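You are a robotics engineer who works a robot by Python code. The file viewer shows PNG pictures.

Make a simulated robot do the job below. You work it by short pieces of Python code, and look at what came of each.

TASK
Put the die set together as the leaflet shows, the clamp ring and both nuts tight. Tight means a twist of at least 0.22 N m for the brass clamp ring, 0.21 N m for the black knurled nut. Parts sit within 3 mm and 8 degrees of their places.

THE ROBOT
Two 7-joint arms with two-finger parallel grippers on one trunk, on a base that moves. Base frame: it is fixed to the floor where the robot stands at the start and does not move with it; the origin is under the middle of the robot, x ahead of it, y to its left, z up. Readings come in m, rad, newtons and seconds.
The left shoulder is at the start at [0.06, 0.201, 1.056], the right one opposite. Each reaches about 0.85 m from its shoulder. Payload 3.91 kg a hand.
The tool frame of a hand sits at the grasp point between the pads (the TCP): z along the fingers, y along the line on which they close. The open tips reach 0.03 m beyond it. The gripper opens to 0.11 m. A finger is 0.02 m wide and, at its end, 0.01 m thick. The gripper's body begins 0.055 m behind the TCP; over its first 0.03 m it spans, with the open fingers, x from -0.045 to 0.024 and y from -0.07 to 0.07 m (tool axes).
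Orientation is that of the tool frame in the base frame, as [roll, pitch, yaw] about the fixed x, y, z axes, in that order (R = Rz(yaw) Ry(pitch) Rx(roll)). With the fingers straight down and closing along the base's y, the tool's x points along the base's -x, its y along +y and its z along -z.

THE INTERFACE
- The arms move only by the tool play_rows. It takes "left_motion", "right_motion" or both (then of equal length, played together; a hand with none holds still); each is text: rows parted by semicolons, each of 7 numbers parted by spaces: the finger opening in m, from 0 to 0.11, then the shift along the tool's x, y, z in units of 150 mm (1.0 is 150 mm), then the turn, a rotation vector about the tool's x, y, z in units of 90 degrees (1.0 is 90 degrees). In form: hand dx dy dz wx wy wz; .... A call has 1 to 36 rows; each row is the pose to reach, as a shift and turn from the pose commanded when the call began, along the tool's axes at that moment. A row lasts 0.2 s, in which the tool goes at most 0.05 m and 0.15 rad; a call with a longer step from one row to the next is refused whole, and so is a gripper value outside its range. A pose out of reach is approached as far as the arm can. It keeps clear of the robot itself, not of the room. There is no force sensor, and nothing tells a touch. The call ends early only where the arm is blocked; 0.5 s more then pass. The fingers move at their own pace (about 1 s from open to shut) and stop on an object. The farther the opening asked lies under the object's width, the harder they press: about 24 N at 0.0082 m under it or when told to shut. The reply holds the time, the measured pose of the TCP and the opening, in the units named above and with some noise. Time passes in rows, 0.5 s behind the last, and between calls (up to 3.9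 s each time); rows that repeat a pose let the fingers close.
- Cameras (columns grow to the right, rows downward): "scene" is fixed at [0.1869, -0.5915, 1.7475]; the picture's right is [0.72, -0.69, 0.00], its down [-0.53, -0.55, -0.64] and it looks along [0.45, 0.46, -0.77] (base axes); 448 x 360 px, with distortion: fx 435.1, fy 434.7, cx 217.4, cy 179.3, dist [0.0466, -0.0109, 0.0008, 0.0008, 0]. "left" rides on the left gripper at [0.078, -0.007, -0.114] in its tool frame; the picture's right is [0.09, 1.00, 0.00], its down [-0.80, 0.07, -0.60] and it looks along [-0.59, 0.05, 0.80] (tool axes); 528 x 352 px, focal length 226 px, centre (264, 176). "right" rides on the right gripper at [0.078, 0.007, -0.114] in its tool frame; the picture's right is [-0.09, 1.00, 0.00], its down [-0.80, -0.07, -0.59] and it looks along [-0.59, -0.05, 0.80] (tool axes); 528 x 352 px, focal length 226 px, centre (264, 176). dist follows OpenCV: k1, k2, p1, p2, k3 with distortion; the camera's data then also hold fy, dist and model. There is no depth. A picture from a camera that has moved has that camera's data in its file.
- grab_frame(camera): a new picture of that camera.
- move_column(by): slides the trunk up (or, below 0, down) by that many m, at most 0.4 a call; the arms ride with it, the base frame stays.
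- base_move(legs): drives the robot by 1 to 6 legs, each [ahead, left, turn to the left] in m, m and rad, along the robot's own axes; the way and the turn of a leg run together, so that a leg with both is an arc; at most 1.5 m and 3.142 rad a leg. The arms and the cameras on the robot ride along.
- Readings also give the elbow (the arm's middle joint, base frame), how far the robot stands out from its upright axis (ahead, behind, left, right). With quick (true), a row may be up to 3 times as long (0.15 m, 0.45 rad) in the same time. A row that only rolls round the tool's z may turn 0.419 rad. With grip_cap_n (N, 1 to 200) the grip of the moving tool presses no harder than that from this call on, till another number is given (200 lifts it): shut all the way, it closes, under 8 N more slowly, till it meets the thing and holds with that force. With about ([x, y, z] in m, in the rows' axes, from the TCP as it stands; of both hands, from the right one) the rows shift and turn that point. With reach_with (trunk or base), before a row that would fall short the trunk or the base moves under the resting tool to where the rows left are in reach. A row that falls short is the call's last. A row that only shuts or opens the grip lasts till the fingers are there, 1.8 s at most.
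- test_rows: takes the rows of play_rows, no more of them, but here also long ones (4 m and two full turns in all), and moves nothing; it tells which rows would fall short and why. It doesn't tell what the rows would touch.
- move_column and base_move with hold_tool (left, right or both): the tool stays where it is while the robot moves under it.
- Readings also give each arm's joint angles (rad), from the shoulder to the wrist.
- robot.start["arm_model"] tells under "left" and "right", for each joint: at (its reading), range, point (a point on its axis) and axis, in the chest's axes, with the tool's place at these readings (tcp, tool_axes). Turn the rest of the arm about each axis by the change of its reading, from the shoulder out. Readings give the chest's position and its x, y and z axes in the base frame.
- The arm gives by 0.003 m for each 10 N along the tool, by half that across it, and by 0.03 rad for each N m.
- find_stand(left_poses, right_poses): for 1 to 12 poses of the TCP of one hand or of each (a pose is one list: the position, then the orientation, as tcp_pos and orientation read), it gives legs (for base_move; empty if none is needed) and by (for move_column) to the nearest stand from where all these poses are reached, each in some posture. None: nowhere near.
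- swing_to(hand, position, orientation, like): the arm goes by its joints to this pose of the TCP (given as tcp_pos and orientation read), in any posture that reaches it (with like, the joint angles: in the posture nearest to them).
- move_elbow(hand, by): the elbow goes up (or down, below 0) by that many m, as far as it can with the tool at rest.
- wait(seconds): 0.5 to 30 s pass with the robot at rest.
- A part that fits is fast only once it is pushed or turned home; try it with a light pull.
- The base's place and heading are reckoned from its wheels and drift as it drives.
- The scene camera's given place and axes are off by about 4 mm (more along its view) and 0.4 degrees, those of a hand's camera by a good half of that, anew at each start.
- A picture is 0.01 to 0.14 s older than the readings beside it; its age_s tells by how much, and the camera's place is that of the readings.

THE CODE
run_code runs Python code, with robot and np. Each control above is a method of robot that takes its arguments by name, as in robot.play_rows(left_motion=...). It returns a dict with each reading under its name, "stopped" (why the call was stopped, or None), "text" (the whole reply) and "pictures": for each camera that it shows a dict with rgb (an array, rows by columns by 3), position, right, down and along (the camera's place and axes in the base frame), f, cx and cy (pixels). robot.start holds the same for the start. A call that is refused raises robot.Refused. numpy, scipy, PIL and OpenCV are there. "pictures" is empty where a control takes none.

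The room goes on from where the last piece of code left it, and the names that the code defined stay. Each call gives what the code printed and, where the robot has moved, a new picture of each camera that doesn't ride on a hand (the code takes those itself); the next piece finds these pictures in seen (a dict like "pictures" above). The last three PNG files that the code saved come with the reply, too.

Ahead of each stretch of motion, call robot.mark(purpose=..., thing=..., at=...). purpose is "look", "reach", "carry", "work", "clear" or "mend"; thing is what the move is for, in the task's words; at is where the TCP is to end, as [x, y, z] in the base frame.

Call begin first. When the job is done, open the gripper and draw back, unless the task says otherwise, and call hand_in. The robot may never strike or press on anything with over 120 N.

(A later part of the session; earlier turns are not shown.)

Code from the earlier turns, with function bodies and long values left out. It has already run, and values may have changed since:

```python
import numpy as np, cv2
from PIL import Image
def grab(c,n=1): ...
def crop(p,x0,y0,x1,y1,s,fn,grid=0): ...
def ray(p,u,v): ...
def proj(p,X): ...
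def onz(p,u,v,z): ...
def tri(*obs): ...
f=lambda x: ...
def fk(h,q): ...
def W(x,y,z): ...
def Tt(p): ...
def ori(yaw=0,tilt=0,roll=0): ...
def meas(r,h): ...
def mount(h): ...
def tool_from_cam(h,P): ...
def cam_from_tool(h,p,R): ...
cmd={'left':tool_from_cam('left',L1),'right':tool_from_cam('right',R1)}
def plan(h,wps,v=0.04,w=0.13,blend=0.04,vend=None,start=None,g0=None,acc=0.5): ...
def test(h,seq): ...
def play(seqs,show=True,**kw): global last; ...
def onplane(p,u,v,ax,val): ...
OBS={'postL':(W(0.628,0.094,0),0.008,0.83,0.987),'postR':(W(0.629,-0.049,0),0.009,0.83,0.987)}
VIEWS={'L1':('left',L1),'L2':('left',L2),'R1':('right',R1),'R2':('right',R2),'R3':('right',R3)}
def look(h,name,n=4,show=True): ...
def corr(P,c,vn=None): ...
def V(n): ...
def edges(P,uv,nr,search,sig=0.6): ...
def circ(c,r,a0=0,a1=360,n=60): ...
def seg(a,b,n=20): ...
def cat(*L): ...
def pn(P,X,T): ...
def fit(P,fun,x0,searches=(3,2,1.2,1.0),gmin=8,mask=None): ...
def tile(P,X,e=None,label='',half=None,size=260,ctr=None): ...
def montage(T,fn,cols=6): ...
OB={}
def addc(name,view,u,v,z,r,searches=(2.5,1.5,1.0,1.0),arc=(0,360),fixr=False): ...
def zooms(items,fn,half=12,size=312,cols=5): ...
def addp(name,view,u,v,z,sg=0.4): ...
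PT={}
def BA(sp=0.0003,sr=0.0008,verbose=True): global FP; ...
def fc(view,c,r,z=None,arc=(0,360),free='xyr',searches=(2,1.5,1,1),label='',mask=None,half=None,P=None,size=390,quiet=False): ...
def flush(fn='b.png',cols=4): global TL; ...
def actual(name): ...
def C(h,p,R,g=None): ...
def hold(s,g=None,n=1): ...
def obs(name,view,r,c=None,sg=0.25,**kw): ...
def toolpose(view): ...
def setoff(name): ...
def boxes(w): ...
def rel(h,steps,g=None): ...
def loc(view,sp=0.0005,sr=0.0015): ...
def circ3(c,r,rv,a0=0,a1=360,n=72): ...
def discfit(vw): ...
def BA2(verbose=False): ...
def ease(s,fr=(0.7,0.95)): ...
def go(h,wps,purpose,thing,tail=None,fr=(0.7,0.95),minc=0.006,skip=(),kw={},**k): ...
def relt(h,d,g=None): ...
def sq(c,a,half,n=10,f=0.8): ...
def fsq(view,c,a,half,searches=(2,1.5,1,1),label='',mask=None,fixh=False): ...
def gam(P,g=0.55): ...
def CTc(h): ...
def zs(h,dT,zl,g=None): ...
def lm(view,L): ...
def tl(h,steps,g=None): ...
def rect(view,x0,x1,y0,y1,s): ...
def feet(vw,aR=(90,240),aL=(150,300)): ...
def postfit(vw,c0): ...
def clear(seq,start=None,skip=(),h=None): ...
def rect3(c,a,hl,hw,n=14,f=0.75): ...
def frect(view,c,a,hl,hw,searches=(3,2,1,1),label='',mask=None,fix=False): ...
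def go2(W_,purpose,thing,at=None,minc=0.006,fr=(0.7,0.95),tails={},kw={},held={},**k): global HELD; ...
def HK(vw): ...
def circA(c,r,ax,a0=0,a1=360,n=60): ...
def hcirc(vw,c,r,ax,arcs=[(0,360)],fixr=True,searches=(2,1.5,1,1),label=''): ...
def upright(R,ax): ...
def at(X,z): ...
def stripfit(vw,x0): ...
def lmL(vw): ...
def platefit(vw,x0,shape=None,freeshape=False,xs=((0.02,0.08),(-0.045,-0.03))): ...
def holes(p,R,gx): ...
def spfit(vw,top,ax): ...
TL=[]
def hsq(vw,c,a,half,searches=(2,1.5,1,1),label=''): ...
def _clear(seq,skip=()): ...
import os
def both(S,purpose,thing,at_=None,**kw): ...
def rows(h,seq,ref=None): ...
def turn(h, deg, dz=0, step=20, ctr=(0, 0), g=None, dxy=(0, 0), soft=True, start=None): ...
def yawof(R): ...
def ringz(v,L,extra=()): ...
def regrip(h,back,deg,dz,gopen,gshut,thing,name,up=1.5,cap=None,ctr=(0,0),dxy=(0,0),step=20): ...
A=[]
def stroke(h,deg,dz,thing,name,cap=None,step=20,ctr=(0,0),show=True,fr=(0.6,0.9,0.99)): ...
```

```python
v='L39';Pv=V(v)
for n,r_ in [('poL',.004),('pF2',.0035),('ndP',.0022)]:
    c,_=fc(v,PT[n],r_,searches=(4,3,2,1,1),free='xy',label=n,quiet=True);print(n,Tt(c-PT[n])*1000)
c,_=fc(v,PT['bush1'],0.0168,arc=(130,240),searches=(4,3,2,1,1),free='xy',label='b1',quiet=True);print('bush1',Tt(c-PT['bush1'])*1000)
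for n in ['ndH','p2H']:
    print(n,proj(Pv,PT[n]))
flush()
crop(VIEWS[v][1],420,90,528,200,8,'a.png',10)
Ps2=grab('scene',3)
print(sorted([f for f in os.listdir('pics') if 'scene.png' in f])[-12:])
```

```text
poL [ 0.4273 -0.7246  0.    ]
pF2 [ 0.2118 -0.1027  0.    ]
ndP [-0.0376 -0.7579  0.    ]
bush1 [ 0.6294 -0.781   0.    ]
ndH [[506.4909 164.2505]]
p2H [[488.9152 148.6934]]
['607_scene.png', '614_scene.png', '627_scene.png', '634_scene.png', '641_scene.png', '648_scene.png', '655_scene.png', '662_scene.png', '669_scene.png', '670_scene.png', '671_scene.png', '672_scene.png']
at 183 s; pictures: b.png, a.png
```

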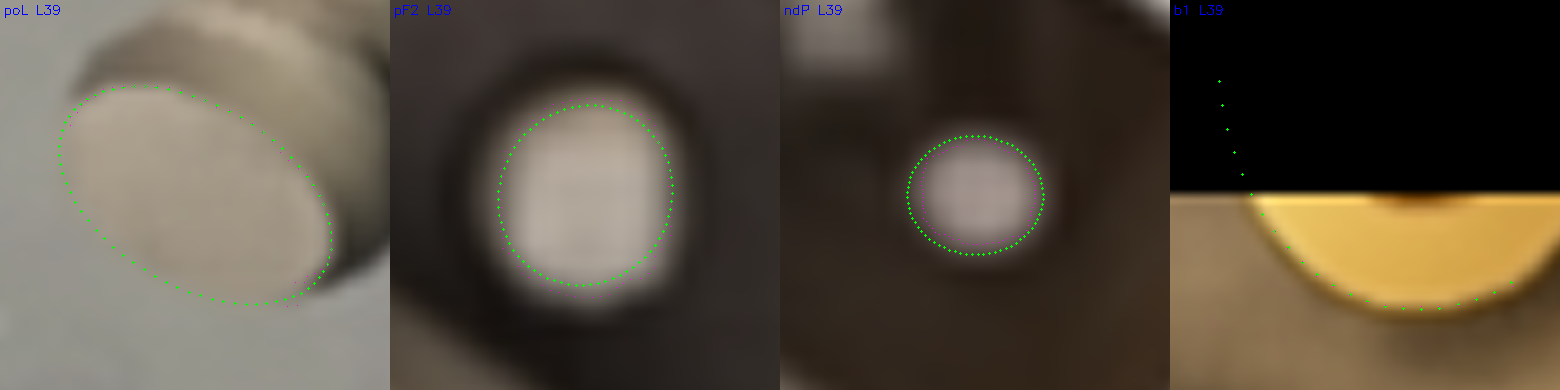

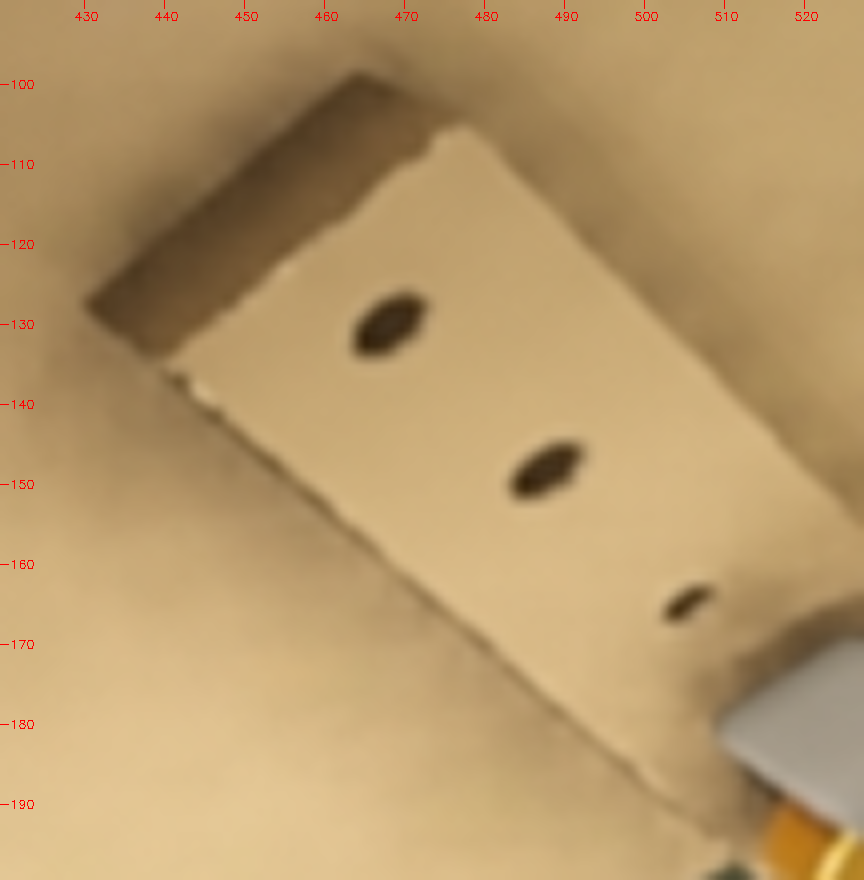

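```python
look('right','R54',show=False)
c,r_=fc('R54',PT['yel'],0.0199,searches=(4,3,2,1,1),label='yel')
c2,r2=fc('R54',c,0.0034,label='bore')
p,R=toolpose('R54');print('yel in tool',R.T@(c-p)*1000,R.T@(c2-p)*1000)
c3,r3=fc('R54',c,0.0199,free='xyz',label='yelz');print(R.T@(c3-p)*1000)
c4,r4=fc('R54',at(c,0.848),0.02,arc=(120,240),free='z',label='under');print(R.T@(c4-p)*1000)
flush()
# rack edge direction and shank corner from older views
for v in ['R49','R51','R52']:
    Pv=V(v);uv=proj(Pv,at(PT['yel'],0.835))[0];print(v,uv)
T_=[tile(V(v),sq(at(PT['yel'],0.833),0,0.0095)[0][::4],label=v,half=22,size=500,ctr=proj(V(v),at(PT['yel'],0.84))[0]) for v in ['R34','R49','R51']]
montage(T_,'a.png',3)
```

```text
R54 tcpT [ 0.7242 -0.2941  0.8743] err mm [-1.2489 -0.2602  0.4581] rot [-0.0038 -0.0019 -0.002 ]
yel R54 T [ 0.7252 -0.2936  0.8554] d 39.73 med 0.21
bore R54 T [ 0.7254 -0.2938  0.8554] d 6.65 med 0.18
yel in tool [-0.9665  0.5462 18.815 ] [-1.1666  0.3922 18.8162]
yelz R54 T [ 0.7253 -0.2936  0.8553] d 39.80 med 0.21
[-1.0616  0.5218 18.9746]
under R54 T [ 0.7252 -0.2936  0.8467] d 40.00 med 0.14
[-0.9408  0.5792 27.5313]
R49 [ 46.8407 198.3819]
R51 [ 39.4724 204.4117]
R52 [ 36.0456 208.2733]
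at 183 s; pictures: b.png, a.png
```

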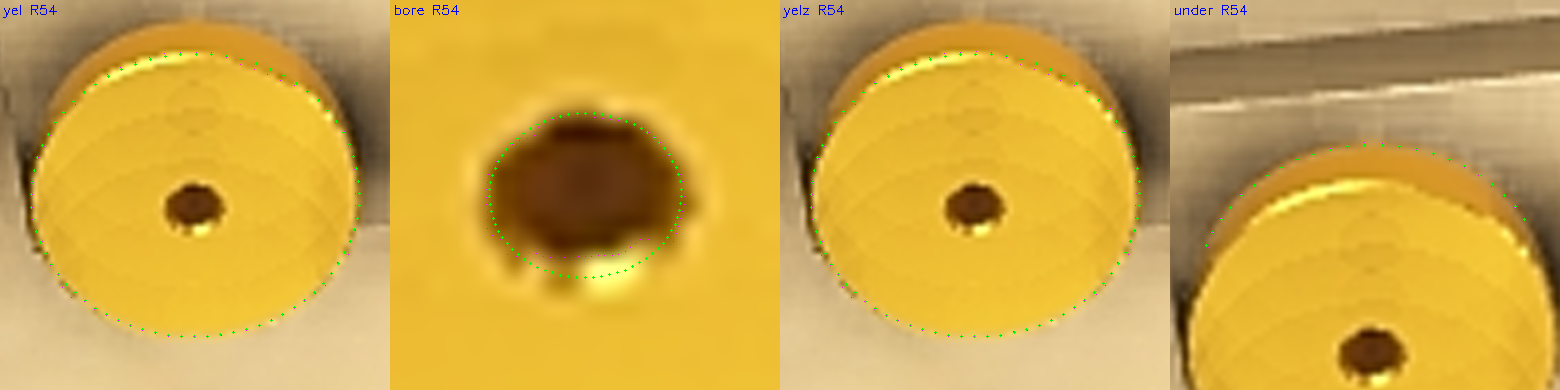

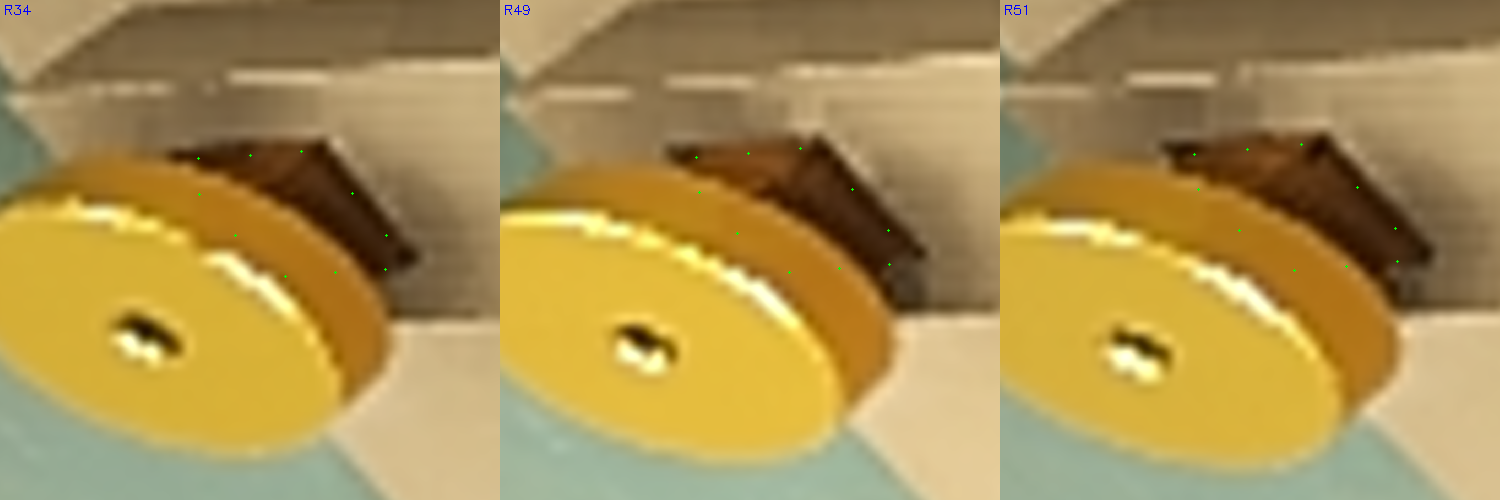

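```python
e=relt('right',(-1.0,0.5,2.0))
sR=[relt('right',(-0.6,0.3,1.2),0.054),(e[0],e[1],0.048),(e[0],e[1],0.044),(e[0],e[1],0.028)];sR+=hold(sR)
sL=rel('left',[(0,0,0.4)],0.068);sL+=hold(sL,n=4)
robot.mark(purpose='reach',thing='yellow punch',at=sR[-1][0].tolist())
r=play({'right':sR,'left':sL},grip_cap_n=200)
look('right','R55',show=False);look('left','L40',show=False)
hcirc('R55',np.array([0,0,0.017]),0.0199,[0,0,1],arcs=[(-60,60),(120,240)],fixr=False,label='yel')
hcirc('R55',np.array([0,0,0.017]),0.0033,[0,0,1],fixr=False,label='bore')
v='L40'
for n,r_ in [('poL',.004),('pF2',.0035),('ndP',.0022)]:
    c,_=fc(v,PT[n],r_,searches=(4,3,2,1,1),free='xy',label=n,quiet=True);print(n,Tt(c-PT[n])*1000)
flush(cols=5)
a=VIEWS['L39'][1]['rgb'];b=VIEWS['L40'][1]['rgb']
crop({'rgb':np.dstack([a.mean(2),b.mean(2),b.mean(2)])},40,0,528,210,3,'a.png',20)
```

```text
right t=184.6 T [ 0.7239 -0.2936  0.8729] err mm [-2.5214 -0.3138  1.099 ] rot [-0.0016  0.003  -0.0026] grip 0.0391 q [0.438, 0.637, 0.304, 1.733, -0.719, 0.86, 0.309] col [-0.5, 0.09]
left t=184.6 T [0.6246 0.027  0.9372] err mm [-1.9352  2.7726  1.1988] rot [ 0.0021 -0.0004 -0.0012] grip 0.0685 q [-0.171, 0.686, 0.539, 1.929, -0.759, 0.995, -1.482] col [-0.5, 0.09]
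R55 tcpT [ 0.7253 -0.2927  0.872 ] err mm [-1.0876  0.6608  0.2408] rot [-0.0014  0.0032 -0.0006]
L40 tcpT [0.6238 0.0254 0.9378] err mm [-2.7186  1.2355  1.766 ] rot [ 0.0008  0.0002 -0.001 ]
yel R55 [ 0.3753 -0.1547 17.    ] d 39.94 med 0.14
bore R55 [ 0.5735  0.0815 17.    ] d 6.25 med 0.16
poL [-1.4228 -1.3478  0.    ]
pF2 [-1.2139 -1.5006  0.    ]
ndP [-1.3856 -1.8672  0.    ]
at 185 s; pictures: scene, b.png, a.png
```

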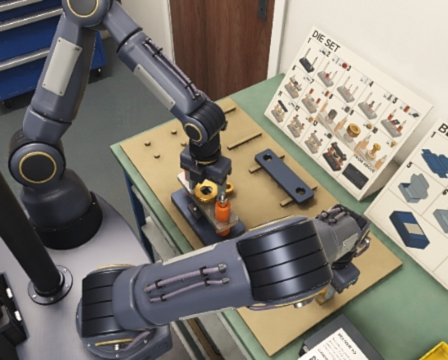

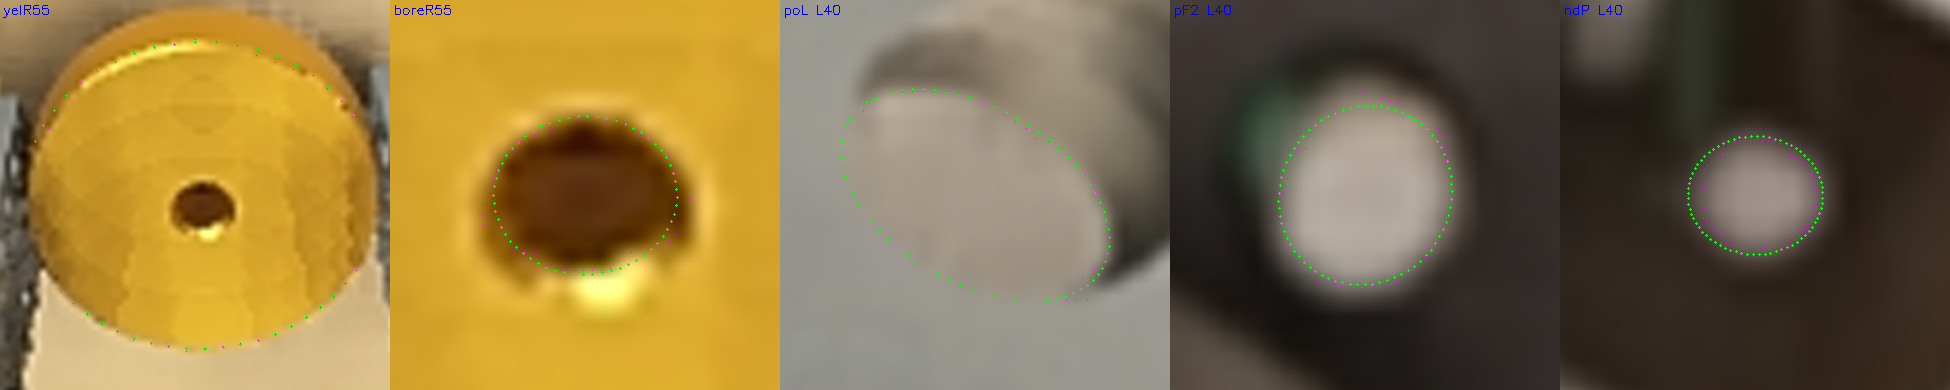

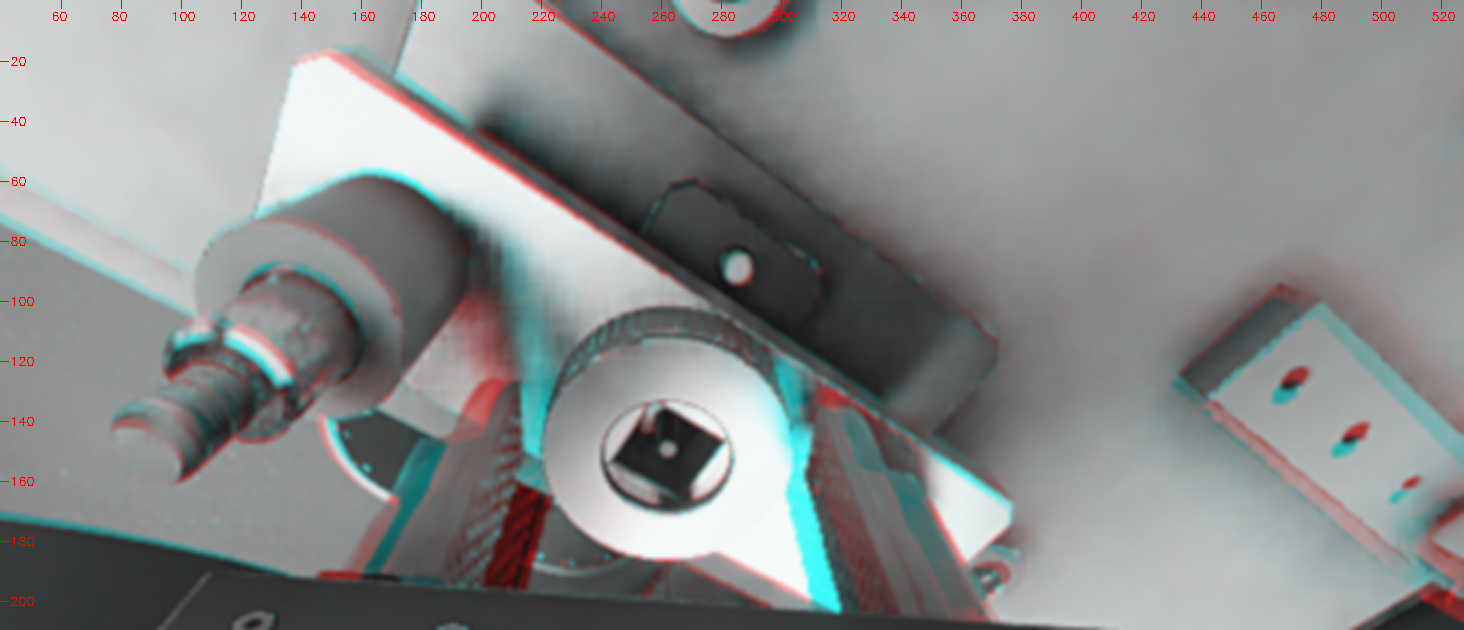

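```python
v='L40'
PT['p2H']=PT['p2H']
p,R=lm(v,[('poL',.004),('pF2',.0035),('ndP',.0022)]);TL.clear()
cs,a_,h_=fsq(v,W(0.6245,0.0268,0.9152),0,0.0098,label='sqh')
fc(v,W(0.6247,0.0268,0.918),0.0146,free='xyr',label='ringhole')
fc(v,W(0.6247,0.0268,0.918),0.0286,free='yz',arc=[(-30,90),(150,270)],label='ring')
p,R=toolpose('L37');cs2,a2,h2=fsq('L37',W(0.6245,0.0268,0.9152),0,0.0098,label='sqh')
flush()
OBS['ring']=(W(0.6247,0.0268,0.9),0.0295,0.897,0.9185)
cB=(PT['blL']+PT['blR'])/2;print(Tt(cB),Tt(PT['blL']-PT['blR']))
pR=cmd['right'][0];pL=cmd['left'][0]
wR=[(at(pR,0.93),None,None),C('right',W(0.69,-0.20,1.06),ori(0)),C('right',W(0.6245,0.0268,1.06),ori(0)),C('right',W(0.6245,0.0268,0.9855),ori(0))]
wL=[(at(pL,1.0),None,0.07),C('left',W(0.70,0.04,1.0),ori(-135),0.075),C('left',at(cB,0.96),ori(-90),0.08),C('left',at(cB,0.90),ori(-90),0.08)]
sR=ease(plan('right',wR,blend=0.05,vend=0.34));sL=ease(plan('left',wL,blend=0.05,vend=0.34))
HELD=0.04;print(len(sR),clear(sR));HELD=0;print(len(sL),clear(sL))
n=max(len(sR),len(sL));pad=lambda s:list(s)+[s[-1]]*(n-len(s))
print(robot.test_rows(left_motion=rows('left',pad(sL)),right_motion=rows('right',pad(sR)))['text'])
for i in range(n):
    a=pad(sR)[i];b=pad(sL)[i];print(i,Tt(a[0]).round(3),Tt(b[0]).round(3),np.linalg.norm(a[0]-b[0]).round(3))
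```

```text
d mm [-1.35 -1.38  0.  ]
   d mm [-1.09 -1.34  0.  ]
   d mm [-1.35 -2.    0.  ]
loc L40 [ 1.2296  1.3517 -0.4029 -0.3374 -0.3349 -0.2283] res [-0.1  0.1  1.2  0.6 -1.1 -1.7]
L40 vis tcp [0.6247 0.027  0.9374] err [-1.7604  2.7917  1.3624] rot [ 0.5162 -0.1629 -1.1821]
sqh L40 [0.6239 0.0265 0.9152] ang -1.8 side 19.20 med 0.17
ringhole L40 T [0.6237 0.0257 0.918 ] d 30.10 med 0.21
ring L40 T [0.6247 0.027  0.9213] d 57.20 med 0.24
sqh L37 [0.6243 0.0271 0.9152] ang -0.0 side 19.44 med 0.13
[0.8637 0.0154 0.8402] [-0.0001  0.1437  0.    ]
17 (0.0215, 'spR', 'f2', 16)
15 (0.0069, 'ring', 'f2', 0)
every row is in reach
0 [ 0.726 -0.293  0.891] [0.627 0.024 0.955] 0.339
1 [ 0.725 -0.29   0.929] [0.631 0.025 0.993] 0.335
2 [ 0.718 -0.271  0.961] [0.66 0.03 1.  ] 0.309
3 [ 0.71  -0.249  0.991] [0.689 0.035 0.999] 0.285
4 [ 0.702 -0.228  1.022] [0.717 0.035 0.995] 0.264
5 [ 0.693 -0.204  1.051] [0.743 0.031 0.989] 0.248
6 [ 0.682 -0.17   1.059] [0.769 0.027 0.983] 0.228
7 [ 0.672 -0.133  1.059] [0.795 0.023 0.976] 0.215
8 [ 0.661 -0.096  1.059] [0.821 0.019 0.97 ] 0.216
9 [ 0.651 -0.059  1.059] [0.846 0.015 0.964] 0.23
10 [ 0.64  -0.023  1.059] [0.865 0.012 0.938] 0.258
11 [0.629 0.014 1.057] [0.865 0.012 0.912] 0.277
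12 [0.626 0.026 1.024] [0.865 0.012 0.903] 0.268
13 [0.626 0.026 0.998] [0.865 0.012 0.9  ] 0.259
14 [0.626 0.026 0.989] [0.865 0.012 0.899] 0.256
15 [0.626 0.026 0.985] [0.865 0.012 0.899] 0.255
16 [0.626 0.026 0.985] [0.865 0.012 0.899] 0.254
at 185 s; pictures: scene, b.png
```

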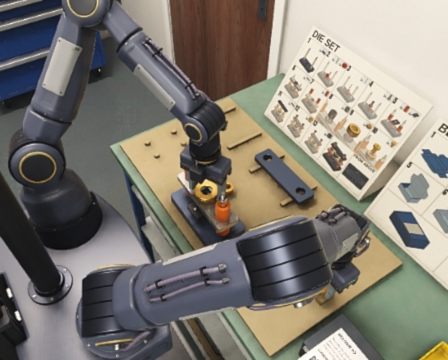

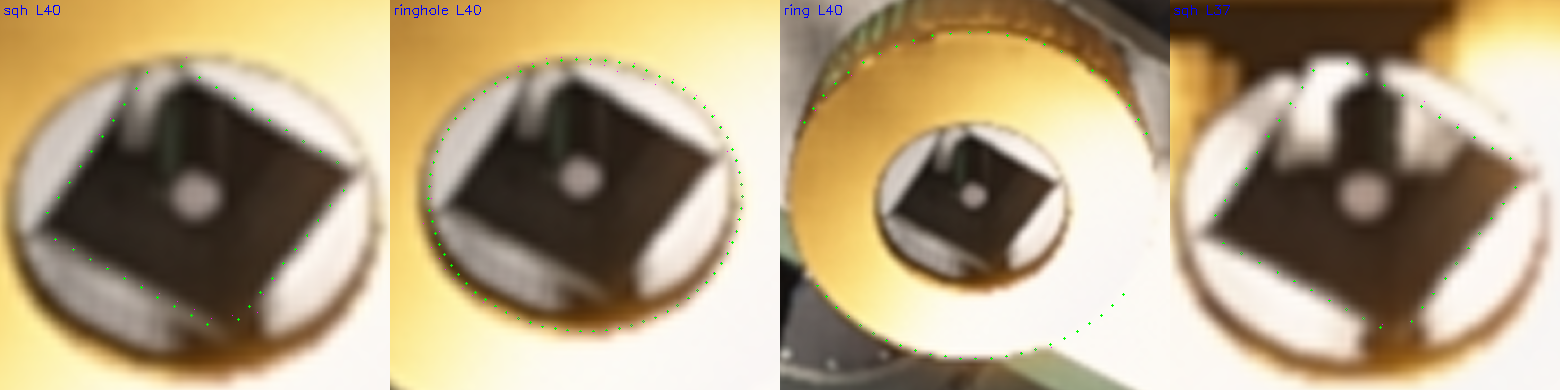

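```python
OBS['ring']=(W(0.6247,0.0268,0.9),0.0295,0.897,0.921)
wR=[(at(pR,0.935),None,None),C('right',W(0.69,-0.20,1.06),ori(0)),C('right',W(0.6243,0.0267,1.06),ori(-1.5)),C('right',W(0.6243,0.0267,0.9865),ori(-1.5))]
wL=[(at(pL,1.0),None,0.07),C('left',W(0.71,0.045,1.0),ori(-130),0.075),C('left',at(cB,0.96),ori(-90),0.08),C('left',at(cB,0.885),ori(-90),0.08)]
sR=ease(plan('right',wR,blend=0.05,vend=0.34,acc=0.34,v=0.036));sL=ease(plan('left',wL,blend=0.05,vend=0.34))
HELD=0.04;print(len(sR),clear(sR));HELD=0;print(len(sL),clear(sL))
r=both({'right':sR,'left':sL},'carry','yellow punch')
P=look('left','L41',show=False);crop(P,0,0,528,260,3,'a.png',20)
P=look('right','R56',show=False);crop(P,0,0,528,230,3,'b.png',20)
```

```text
19 (0.022, 'spR', 'f2', 18)
15 (0.0051, 'ring', 'f2', 0)
every row is in reach
right t=188.9 T [0.6241 0.0269 0.9877] err mm [-1.7197  1.1929  1.9   ] rot [-0.0006  0.002  -0.0004] grip 0.0391 q [-0.283, 0.639, 0.534, 1.819, -0.634, 1.114, 1.185] col [-0.5, 0.09]
left t=188.9 T [0.8642 0.0151 0.885 ] err mm [-1.0895  2.7634  0.8   ] rot [-0.001  -0.0016 -0.0028] grip 0.0804 q [-0.234, 1.206, 0.274, 0.918, -0.628, 1.232, -0.953] col [-0.5, 0.09]
L41 tcpT [0.865  0.0147 0.8851] err mm [-0.2007  2.3882  0.9209] rot [-0.0007 -0.0012 -0.0024]
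R56 tcpT [0.6252 0.0266 0.9874] err mm [-0.5655  0.9411  1.642 ] rot [-0.0004 -0.0008  0.0004]
at 189 s; pictures: scene, a.png, b.png
```

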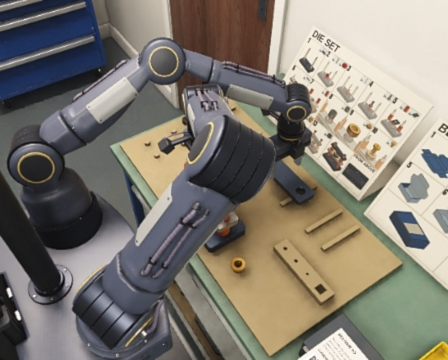

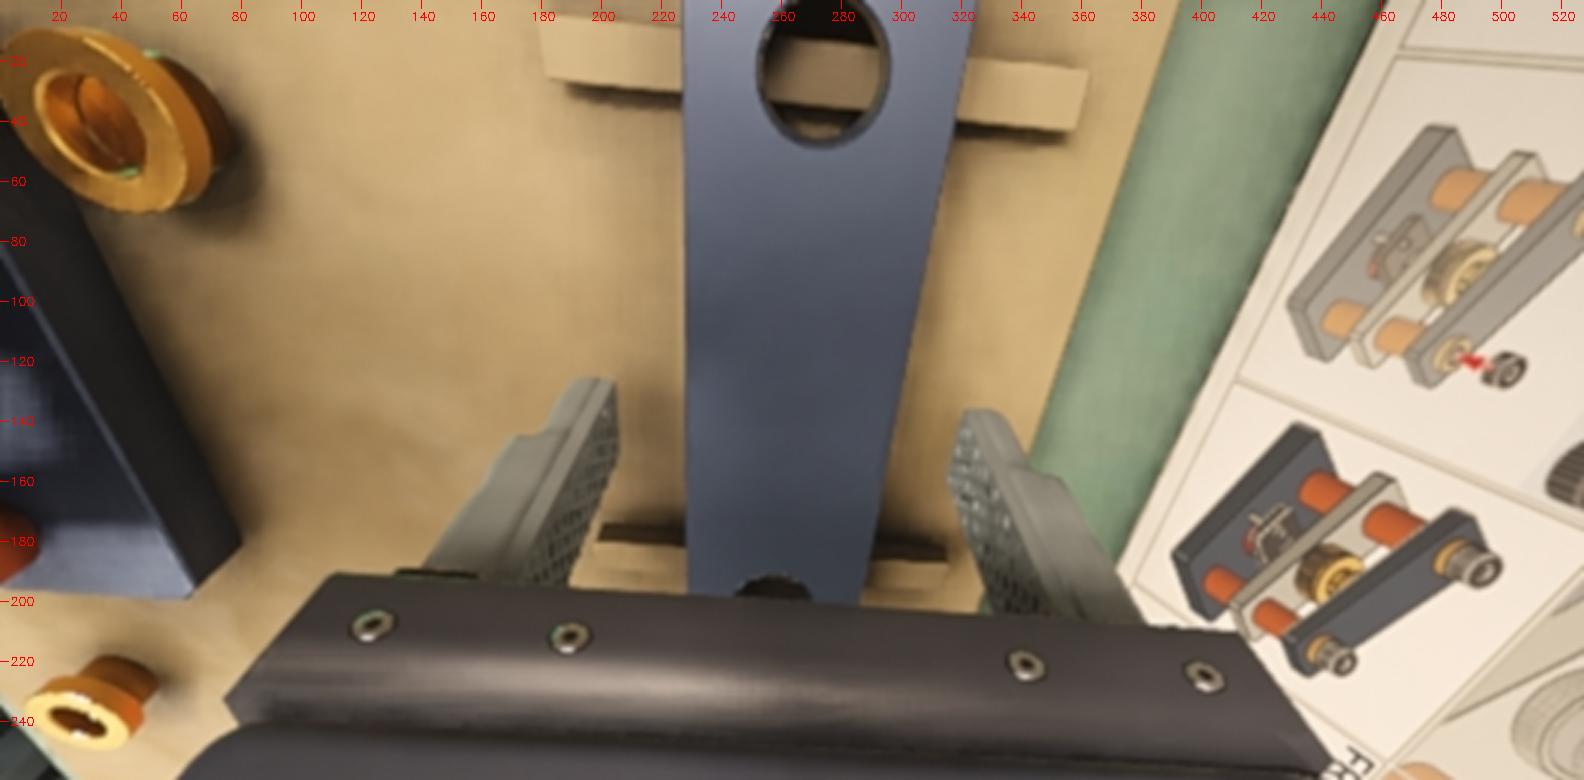

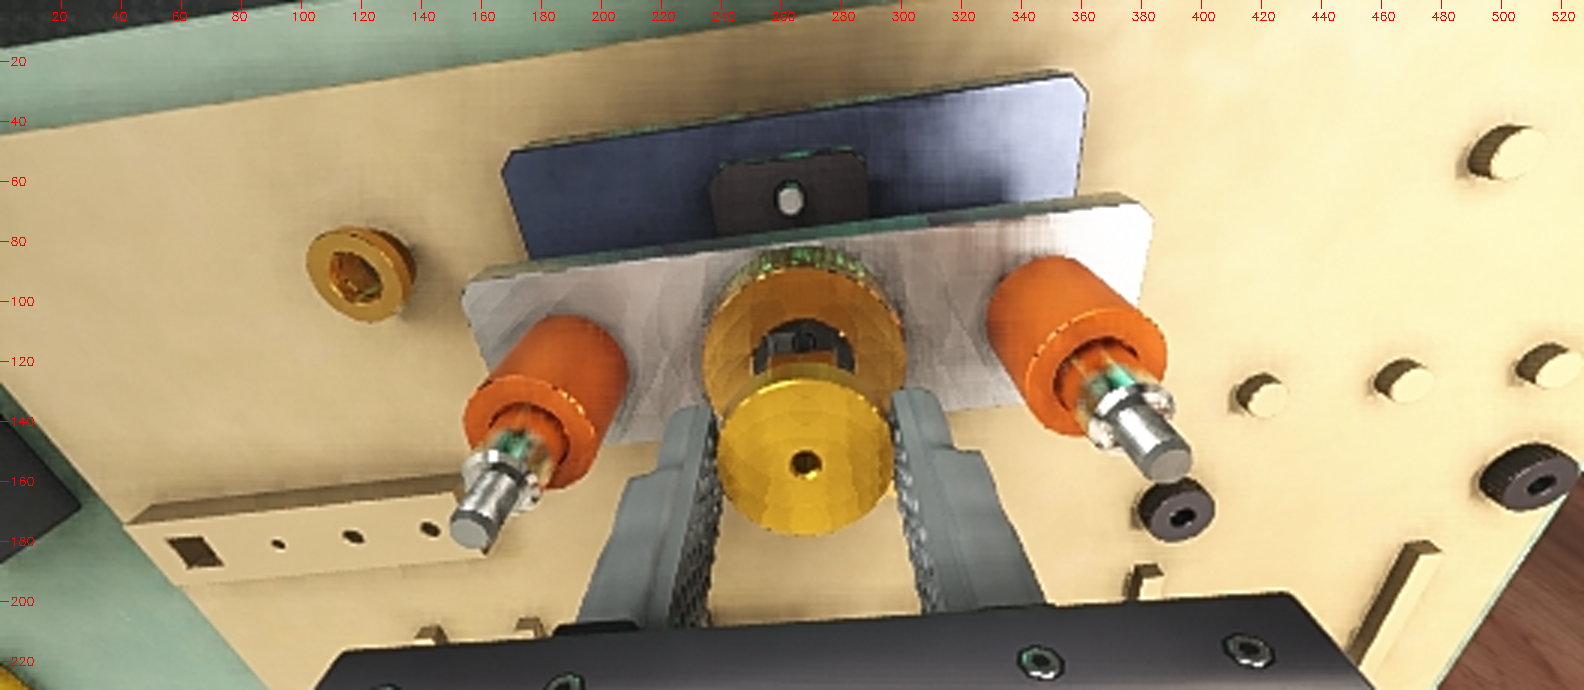

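```python
p,R=lm('R56',[('poL',.004),('poR',.004),('pN2',.0035),('bush2',.0168)])
hcirc('R56',np.array([0,0,0.017]),0.0199,[0,0,1],arcs=[(-60,60),(120,240)],fixr=False,label='yel')
hcirc('R56',np.array([0,0,0.017]),0.0033,[0,0,1],fixr=False,label='bore')
fc('R56',W(0.6243,0.0269,0.9146),0.0022,free='xy',label='pin')
fc('R56',W(0.6247,0.0268,0.9195),0.0286,free='yzr',arc=(90,270),label='ring')
flush()
P=VIEWS['R56'][1];crop(P,240,98,296,134,24,'a.png',5)
P=look('left','L41',n=8,show=False);im=np.clip(P['rgb'],0,255).astype(np.uint8)[0:300,370:528];im=cv2.resize(np.rot90(im,1).copy(),None,fx=6,fy=6,interpolation=cv2.INTER_CUBIC);Image.fromarray(im).save('c.png')
```

```text
d mm [-0.29 -0.61  0.  ]
   d mm [ 0.88 -0.59  0.  ]
   d mm [0.46 0.58 0.  ]
   d mm [ 0.46 -0.76  0.  ]
loc R56 [-0.2237  0.3958  0.0706  1.1886 -0.2339 -1.2042] res [ 0.7  2.1  0.1 -2.6 -4.8 -0.2  0.5  0.2]
R56 vis tcp [0.6249 0.027  0.9875] err [-0.8559  1.2867  1.7156] rot [ 0.8551 -0.79   -0.8404]
yel R56 [ 0.3793 -0.054  17.    ] d 39.84 med 0.19
bore R56 [ 0.5302  0.0092 17.    ] d 6.13 med 0.13
pin R56 T [0.6237 0.028  0.9146] d 4.40 med 0.35
ring R56 T [0.6247 0.0271 0.9195] d 56.96 med 0.27
L41 tcpT [0.865  0.0147 0.8851] err mm [-0.2007  2.3882  0.9209] rot [-0.0007 -0.0012 -0.0024]
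at 189 s; pictures: b.png, a.png, c.png
```

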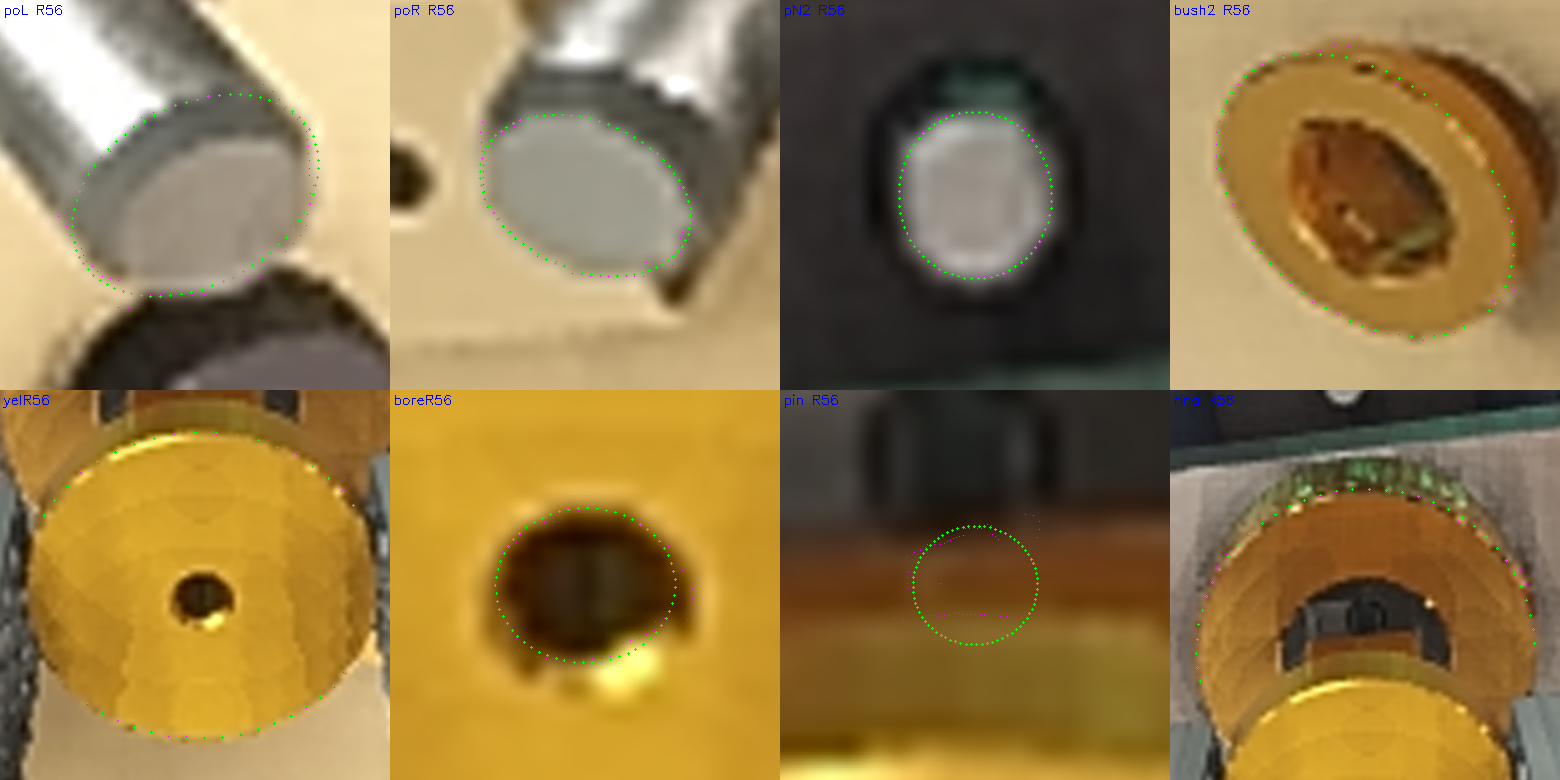

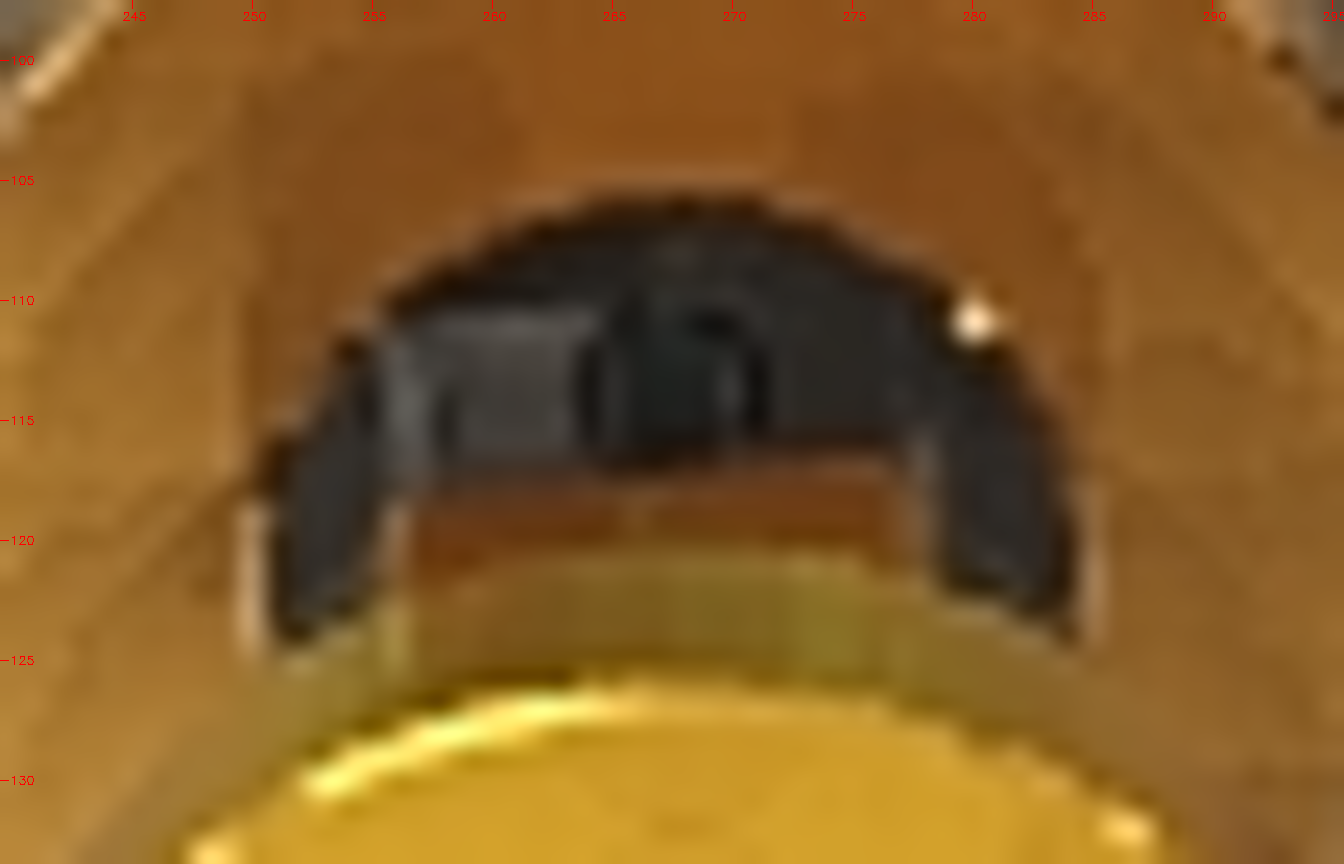

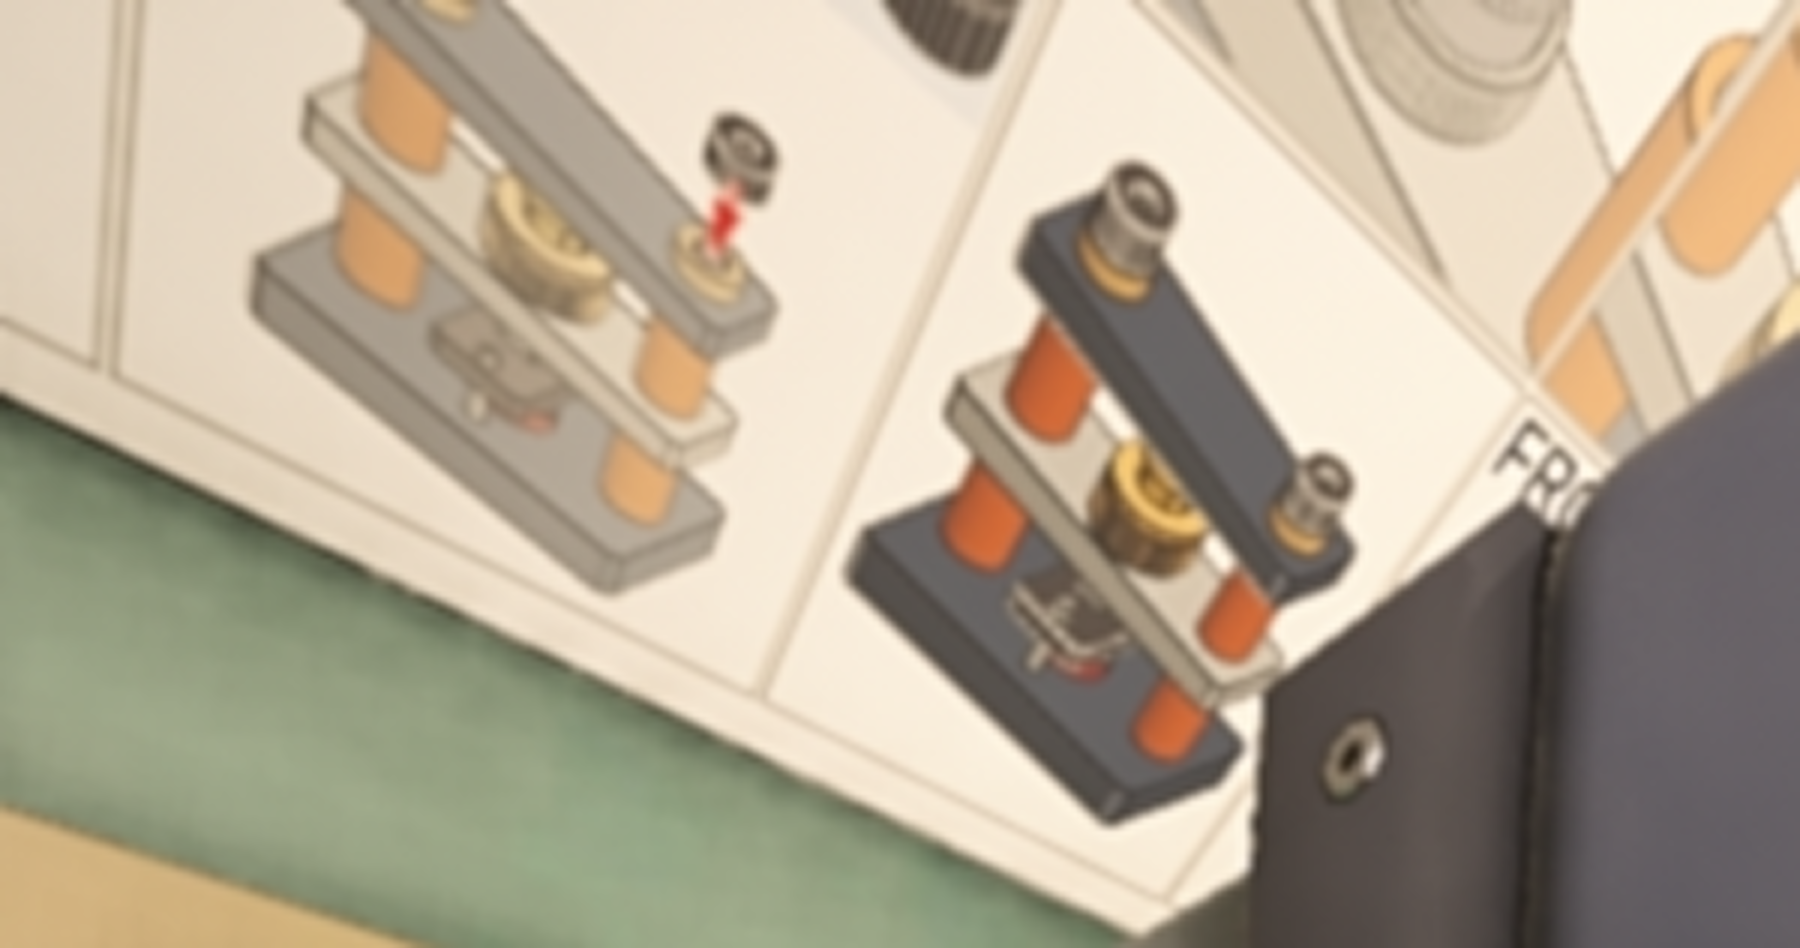

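```python
P=look('right','R57',n=10,show=False)
im=P['rgb'];K=HK('R57')
def ed1(a,lo,hi):
    mid=(a[:lo].mean()+a[-hi:].mean())/2
    for i in range(len(a)-1):
        if (a[i]-mid)*(a[i+1]-mid)<=0: return i+(mid-a[i])/(a[i+1]-a[i])
ch=im[...,0]-im[...,2]
print(np.round(ch[113:122,254:281]).astype(int))
print(np.round(im[113:122,254:281].mean(2)).astype(int))
pts=[]
for u in range(258,277):
    e=ed1(ch[114:121,u],2,2)
    if e is not None: pts.append((u,114+e))
pts=np.array(pts);print(np.polyfit(pts[:,0],pts[:,1],1))
zb=0.0598
X=np.array([onz(K,u,v,zb) for u,v in pts])*1000;k=np.polyfit(X[:,1],X[:,0],1);print('edge x',k[1],'angle',np.degrees(np.arctan(k[0])))
for u,v in [(256.2,119),(277.4,117.5)]:
    o,d=ray(K,u,v);t=(0.0096-o[0])/d[0];print((o+d*t)*1000, onz(K,u,v,zb-0.002)*1000)
# square hole of rack, now visible
p,R=lm('R57',[('poR',.004),('pN2',.0035),('bush2',.0168),('nut2',.0152)])
obs('poL','R57',0.004,free='xy',searches=(1,1,1),quiet=True);loc('R57',0.0008,0.0015);p,R=toolpose('R57');print(Tt(p))
fsq('R57',at(PT['yel'],0.833),0,0.0105,label='rack')
fc('R57',W(0.6247,0.0268,0.9195),0.0286,free='yzr',arc=(90,270),label='ring')
fc('R57',W(0.6247,0.0268,0.9195),0.0145,free='xyr',arc=(80,280),label='ringh')
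flush()
```

```text
R57 tcpT [0.6252 0.0266 0.9874] err mm [-0.5655  0.9411  1.642 ] rot [-0.0004 -0.0008  0.0004]
[[ 36  19  11   9   9  10  11  11  10   9   6   4   2   0   0   2   4   5   7   8   8   8   7   7   7  12  21]
 [ 23  12   9   8   9  10  10  10  10   8   6   4   2   0   1   3   4   5   6   8   9   8   8   7   7   8  10]
 [ 15   9   8   8   8   9  10  10  10   9   7   5   4   3   4   6   7   9  11  13  14  14  13  11  10   9   8]
 [ 10   9   9  10  10  11  13  13  14  13  12  12  12  14  16  19  22  25  28  31  33  34  30  25  18  13   9]
 [  9  11  15  18  21  23  25  28  30  31  31  32  34  37  41  45  49  52  56  59  62  63  58  46  31  18  10]
 [ 10  18  30  39  43  46  50  53  56  59  60  62  63  65  68  72  75  78  80  82  83  83  79  65  44  23  11]
 [ 13  29  50  64  69  71  74  76  78  79  80  80  82  83  84  87  89  90  91  92  91  92  88  76  52  28  13]
 [ 18  39  66  82  86  86  87  88  88  88  88  88  88  89  90  92  93  95  96  96  96  96  93  82  59  32  15]
 [ 22  47  74  90  94  94  94  93  92  91  91  90  91  91  91  92  94  96  97  99 100 100  98  89  68  42  23]]
[[ 45  44  79  69  62  57  63  63  65  61  24  42  32  32  33  34  49  18  41  39  38  39  39  40  38  37  30]
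 [ 42  35  82  83  46  54  60  58  60  57  24  45  31  30  32  32  55  18  42  39  39  39  38  47  39  40  35]
 [ 46  35  83  78  37  60  60  60  62  64  25  42  28  29  30  29  38  17  40  38  38  37  36  44  48  45  35]
 [ 47  47  71  77  40  58  63  62  63  58  35  39  26  21  22  26  41  36  36  34  35  35  35  47  69  44  42]
 [ 48  46  69  75  52  51  51  52  51  51  48  34  31  30  41  43  56  55  61  59  69  70  72  60  78  48  41]
 [ 46  44  65  69  51  57  56  58  57  59  63  63  67  70  63  67  65  64  64  62  63  62  63  73  72  48  39]
 [ 46  45 102  66  61  60  59  60  59  59  57  58  73  61  60  62  63  64  64  64  64  64  64  77  83  51  39]
 [ 44  57 100  61  61  61  62  58  57  57  55  61  68  68  67  67  68  70  61  62  60  63  63  78  80  49  46]
 [ 49  73  92  62  60  59  71  76  79  83  89  88  86  87  93  93  93  96  96 107 100 100  73  75  76  45  43]]
[ -0.0774 137.9052]
edge x 8.559618292480682 angle -0.5009097554298109
[ 9.6    -7.9968 55.5555] [ 8.6834 -8.1682 57.8   ]
[ 9.6     8.5475 54.9324] [ 8.4246  8.6105 57.8   ]
   d mm [ 0.88 -0.58  0.  ]
   d mm [0.46 0.58 0.  ]
   d mm [ 0.46 -0.76  0.  ]
   d mm [1.24 0.04 0.  ]
loc R57 [-0.3236 -0.0717 -0.9013  0.6455  0.0185  1.1922] res [ 0.3 -0.1 -2.2  0.4  0.3 -0.5  0.9 -0.2]
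R57 vis tcp [0.6249 0.0265 0.9865] err [-0.8731  0.8105  0.7422] rot [ 0.2756 -0.6433  1.5564]
   d mm [-0.01 -0.1   0.  ]
loc R57 [-0.3458 -0.0117 -0.8369  0.5343 -0.0349  1.1418] res [ 0.2 -0.2 -2.4  0.5  0.4 -0.4  0.7 -0.3  0.1  0. ]
[0.6249 0.0266 0.9866]
rack R57 [ 0.7229 -0.2913  0.833 ] ang -1.7 side 18.98 med 0.13
ring R57 T [0.6247 0.0267 0.9184] d 57.02 med 0.26
ringh R57 T [0.624  0.0268 0.9195] d 28.66 med 0.16
at 189 s; pictures: b.png
```

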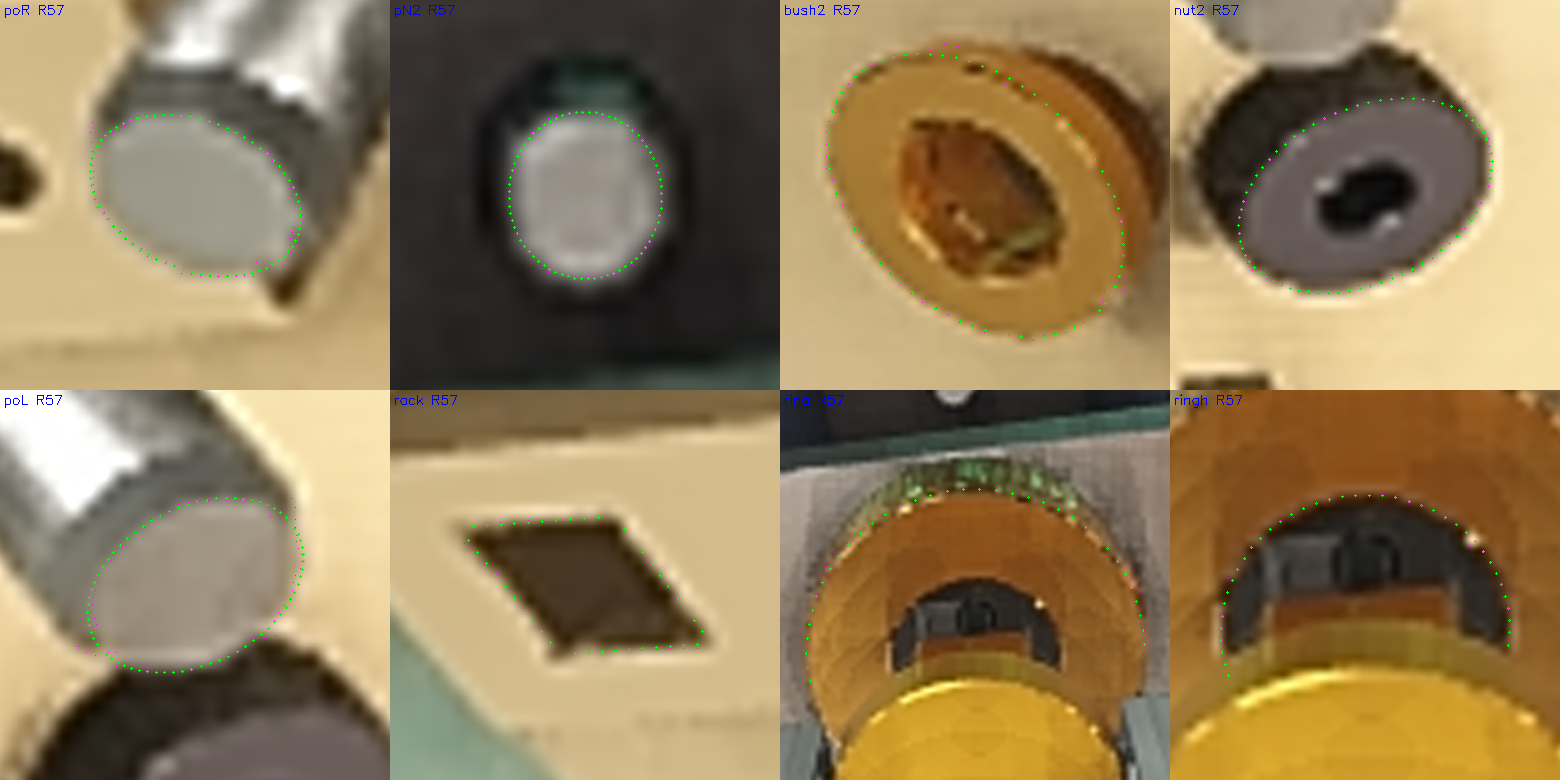

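```python
robot.mark(purpose='carry',thing='yellow punch',at=W(0.6243,0.0268,0.96).tolist())
r=play({'right':rel('right',[(-0.25,0,-4),(-0.45,0,-9),(-0.45,0,-13),(-0.45,0,-15.2)])})
look('right','R58')
p,R=lm('R58',[('poR',.004),('pN2',.0035),('bush2',.0168)])
obs('poL','R58',0.004,free='xy',searches=(1,1,1),quiet=True);loc('R58',0.0008,0.0015);p,R=toolpose('R58');print(Tt(p),Tt(p-cmd['right'][0])*1000)
hcirc('R58',np.array([0,0,0.017]),0.0199,[0,0,1],arcs=[(-60,60),(120,240)],fixr=False,label='yel');flush(cols=5)
```

```text
right t=190.0 T [0.6238 0.0262 0.9704] err mm [-1.5512  0.529  -0.2   ] rot [-0.0006  0.002  -0.0004] grip 0.0391 q [-0.286, 0.663, 0.515, 1.84, -0.656, 1.072, 1.203] col [-0.5, 0.09]
R58 tcpT [0.6237 0.026  0.9697] err mm [-1.6612  0.3045 -0.8813] rot [0.0004 0.0007 0.001 ]
   d mm [-1.97  0.64  0.  ]
   d mm [-1.08 -0.16  0.  ]
   d mm [-1.19  0.52  0.  ]
loc R58 [ 0.9975  0.0743  1.0935 -0.074   0.5255  0.3864] res [ 0.1  0.5 -0.2 -0.3  0.1 -0.1]
R58 vis tcp [0.6247 0.0263 0.9708] err [-0.6954  0.5633  0.2115] rot [0.1958 1.2197 1.4092]
   d mm [-0.17 -0.66  0.  ]
loc R58 [ 0.8386  0.403   1.5385 -0.2087 -0.1323  0.3457] res [ 0.2 -0.1 -1.4  0.2  0.2 -0.   0.5  0.2]
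[0.6244 0.0266 0.9713] [-0.9133  0.8567  0.6568]
yel R58 [ 0.4276 -0.0377 17.    ] d 39.85 med 0.17
at 190 s; pictures: scene, a.png, b.png
```

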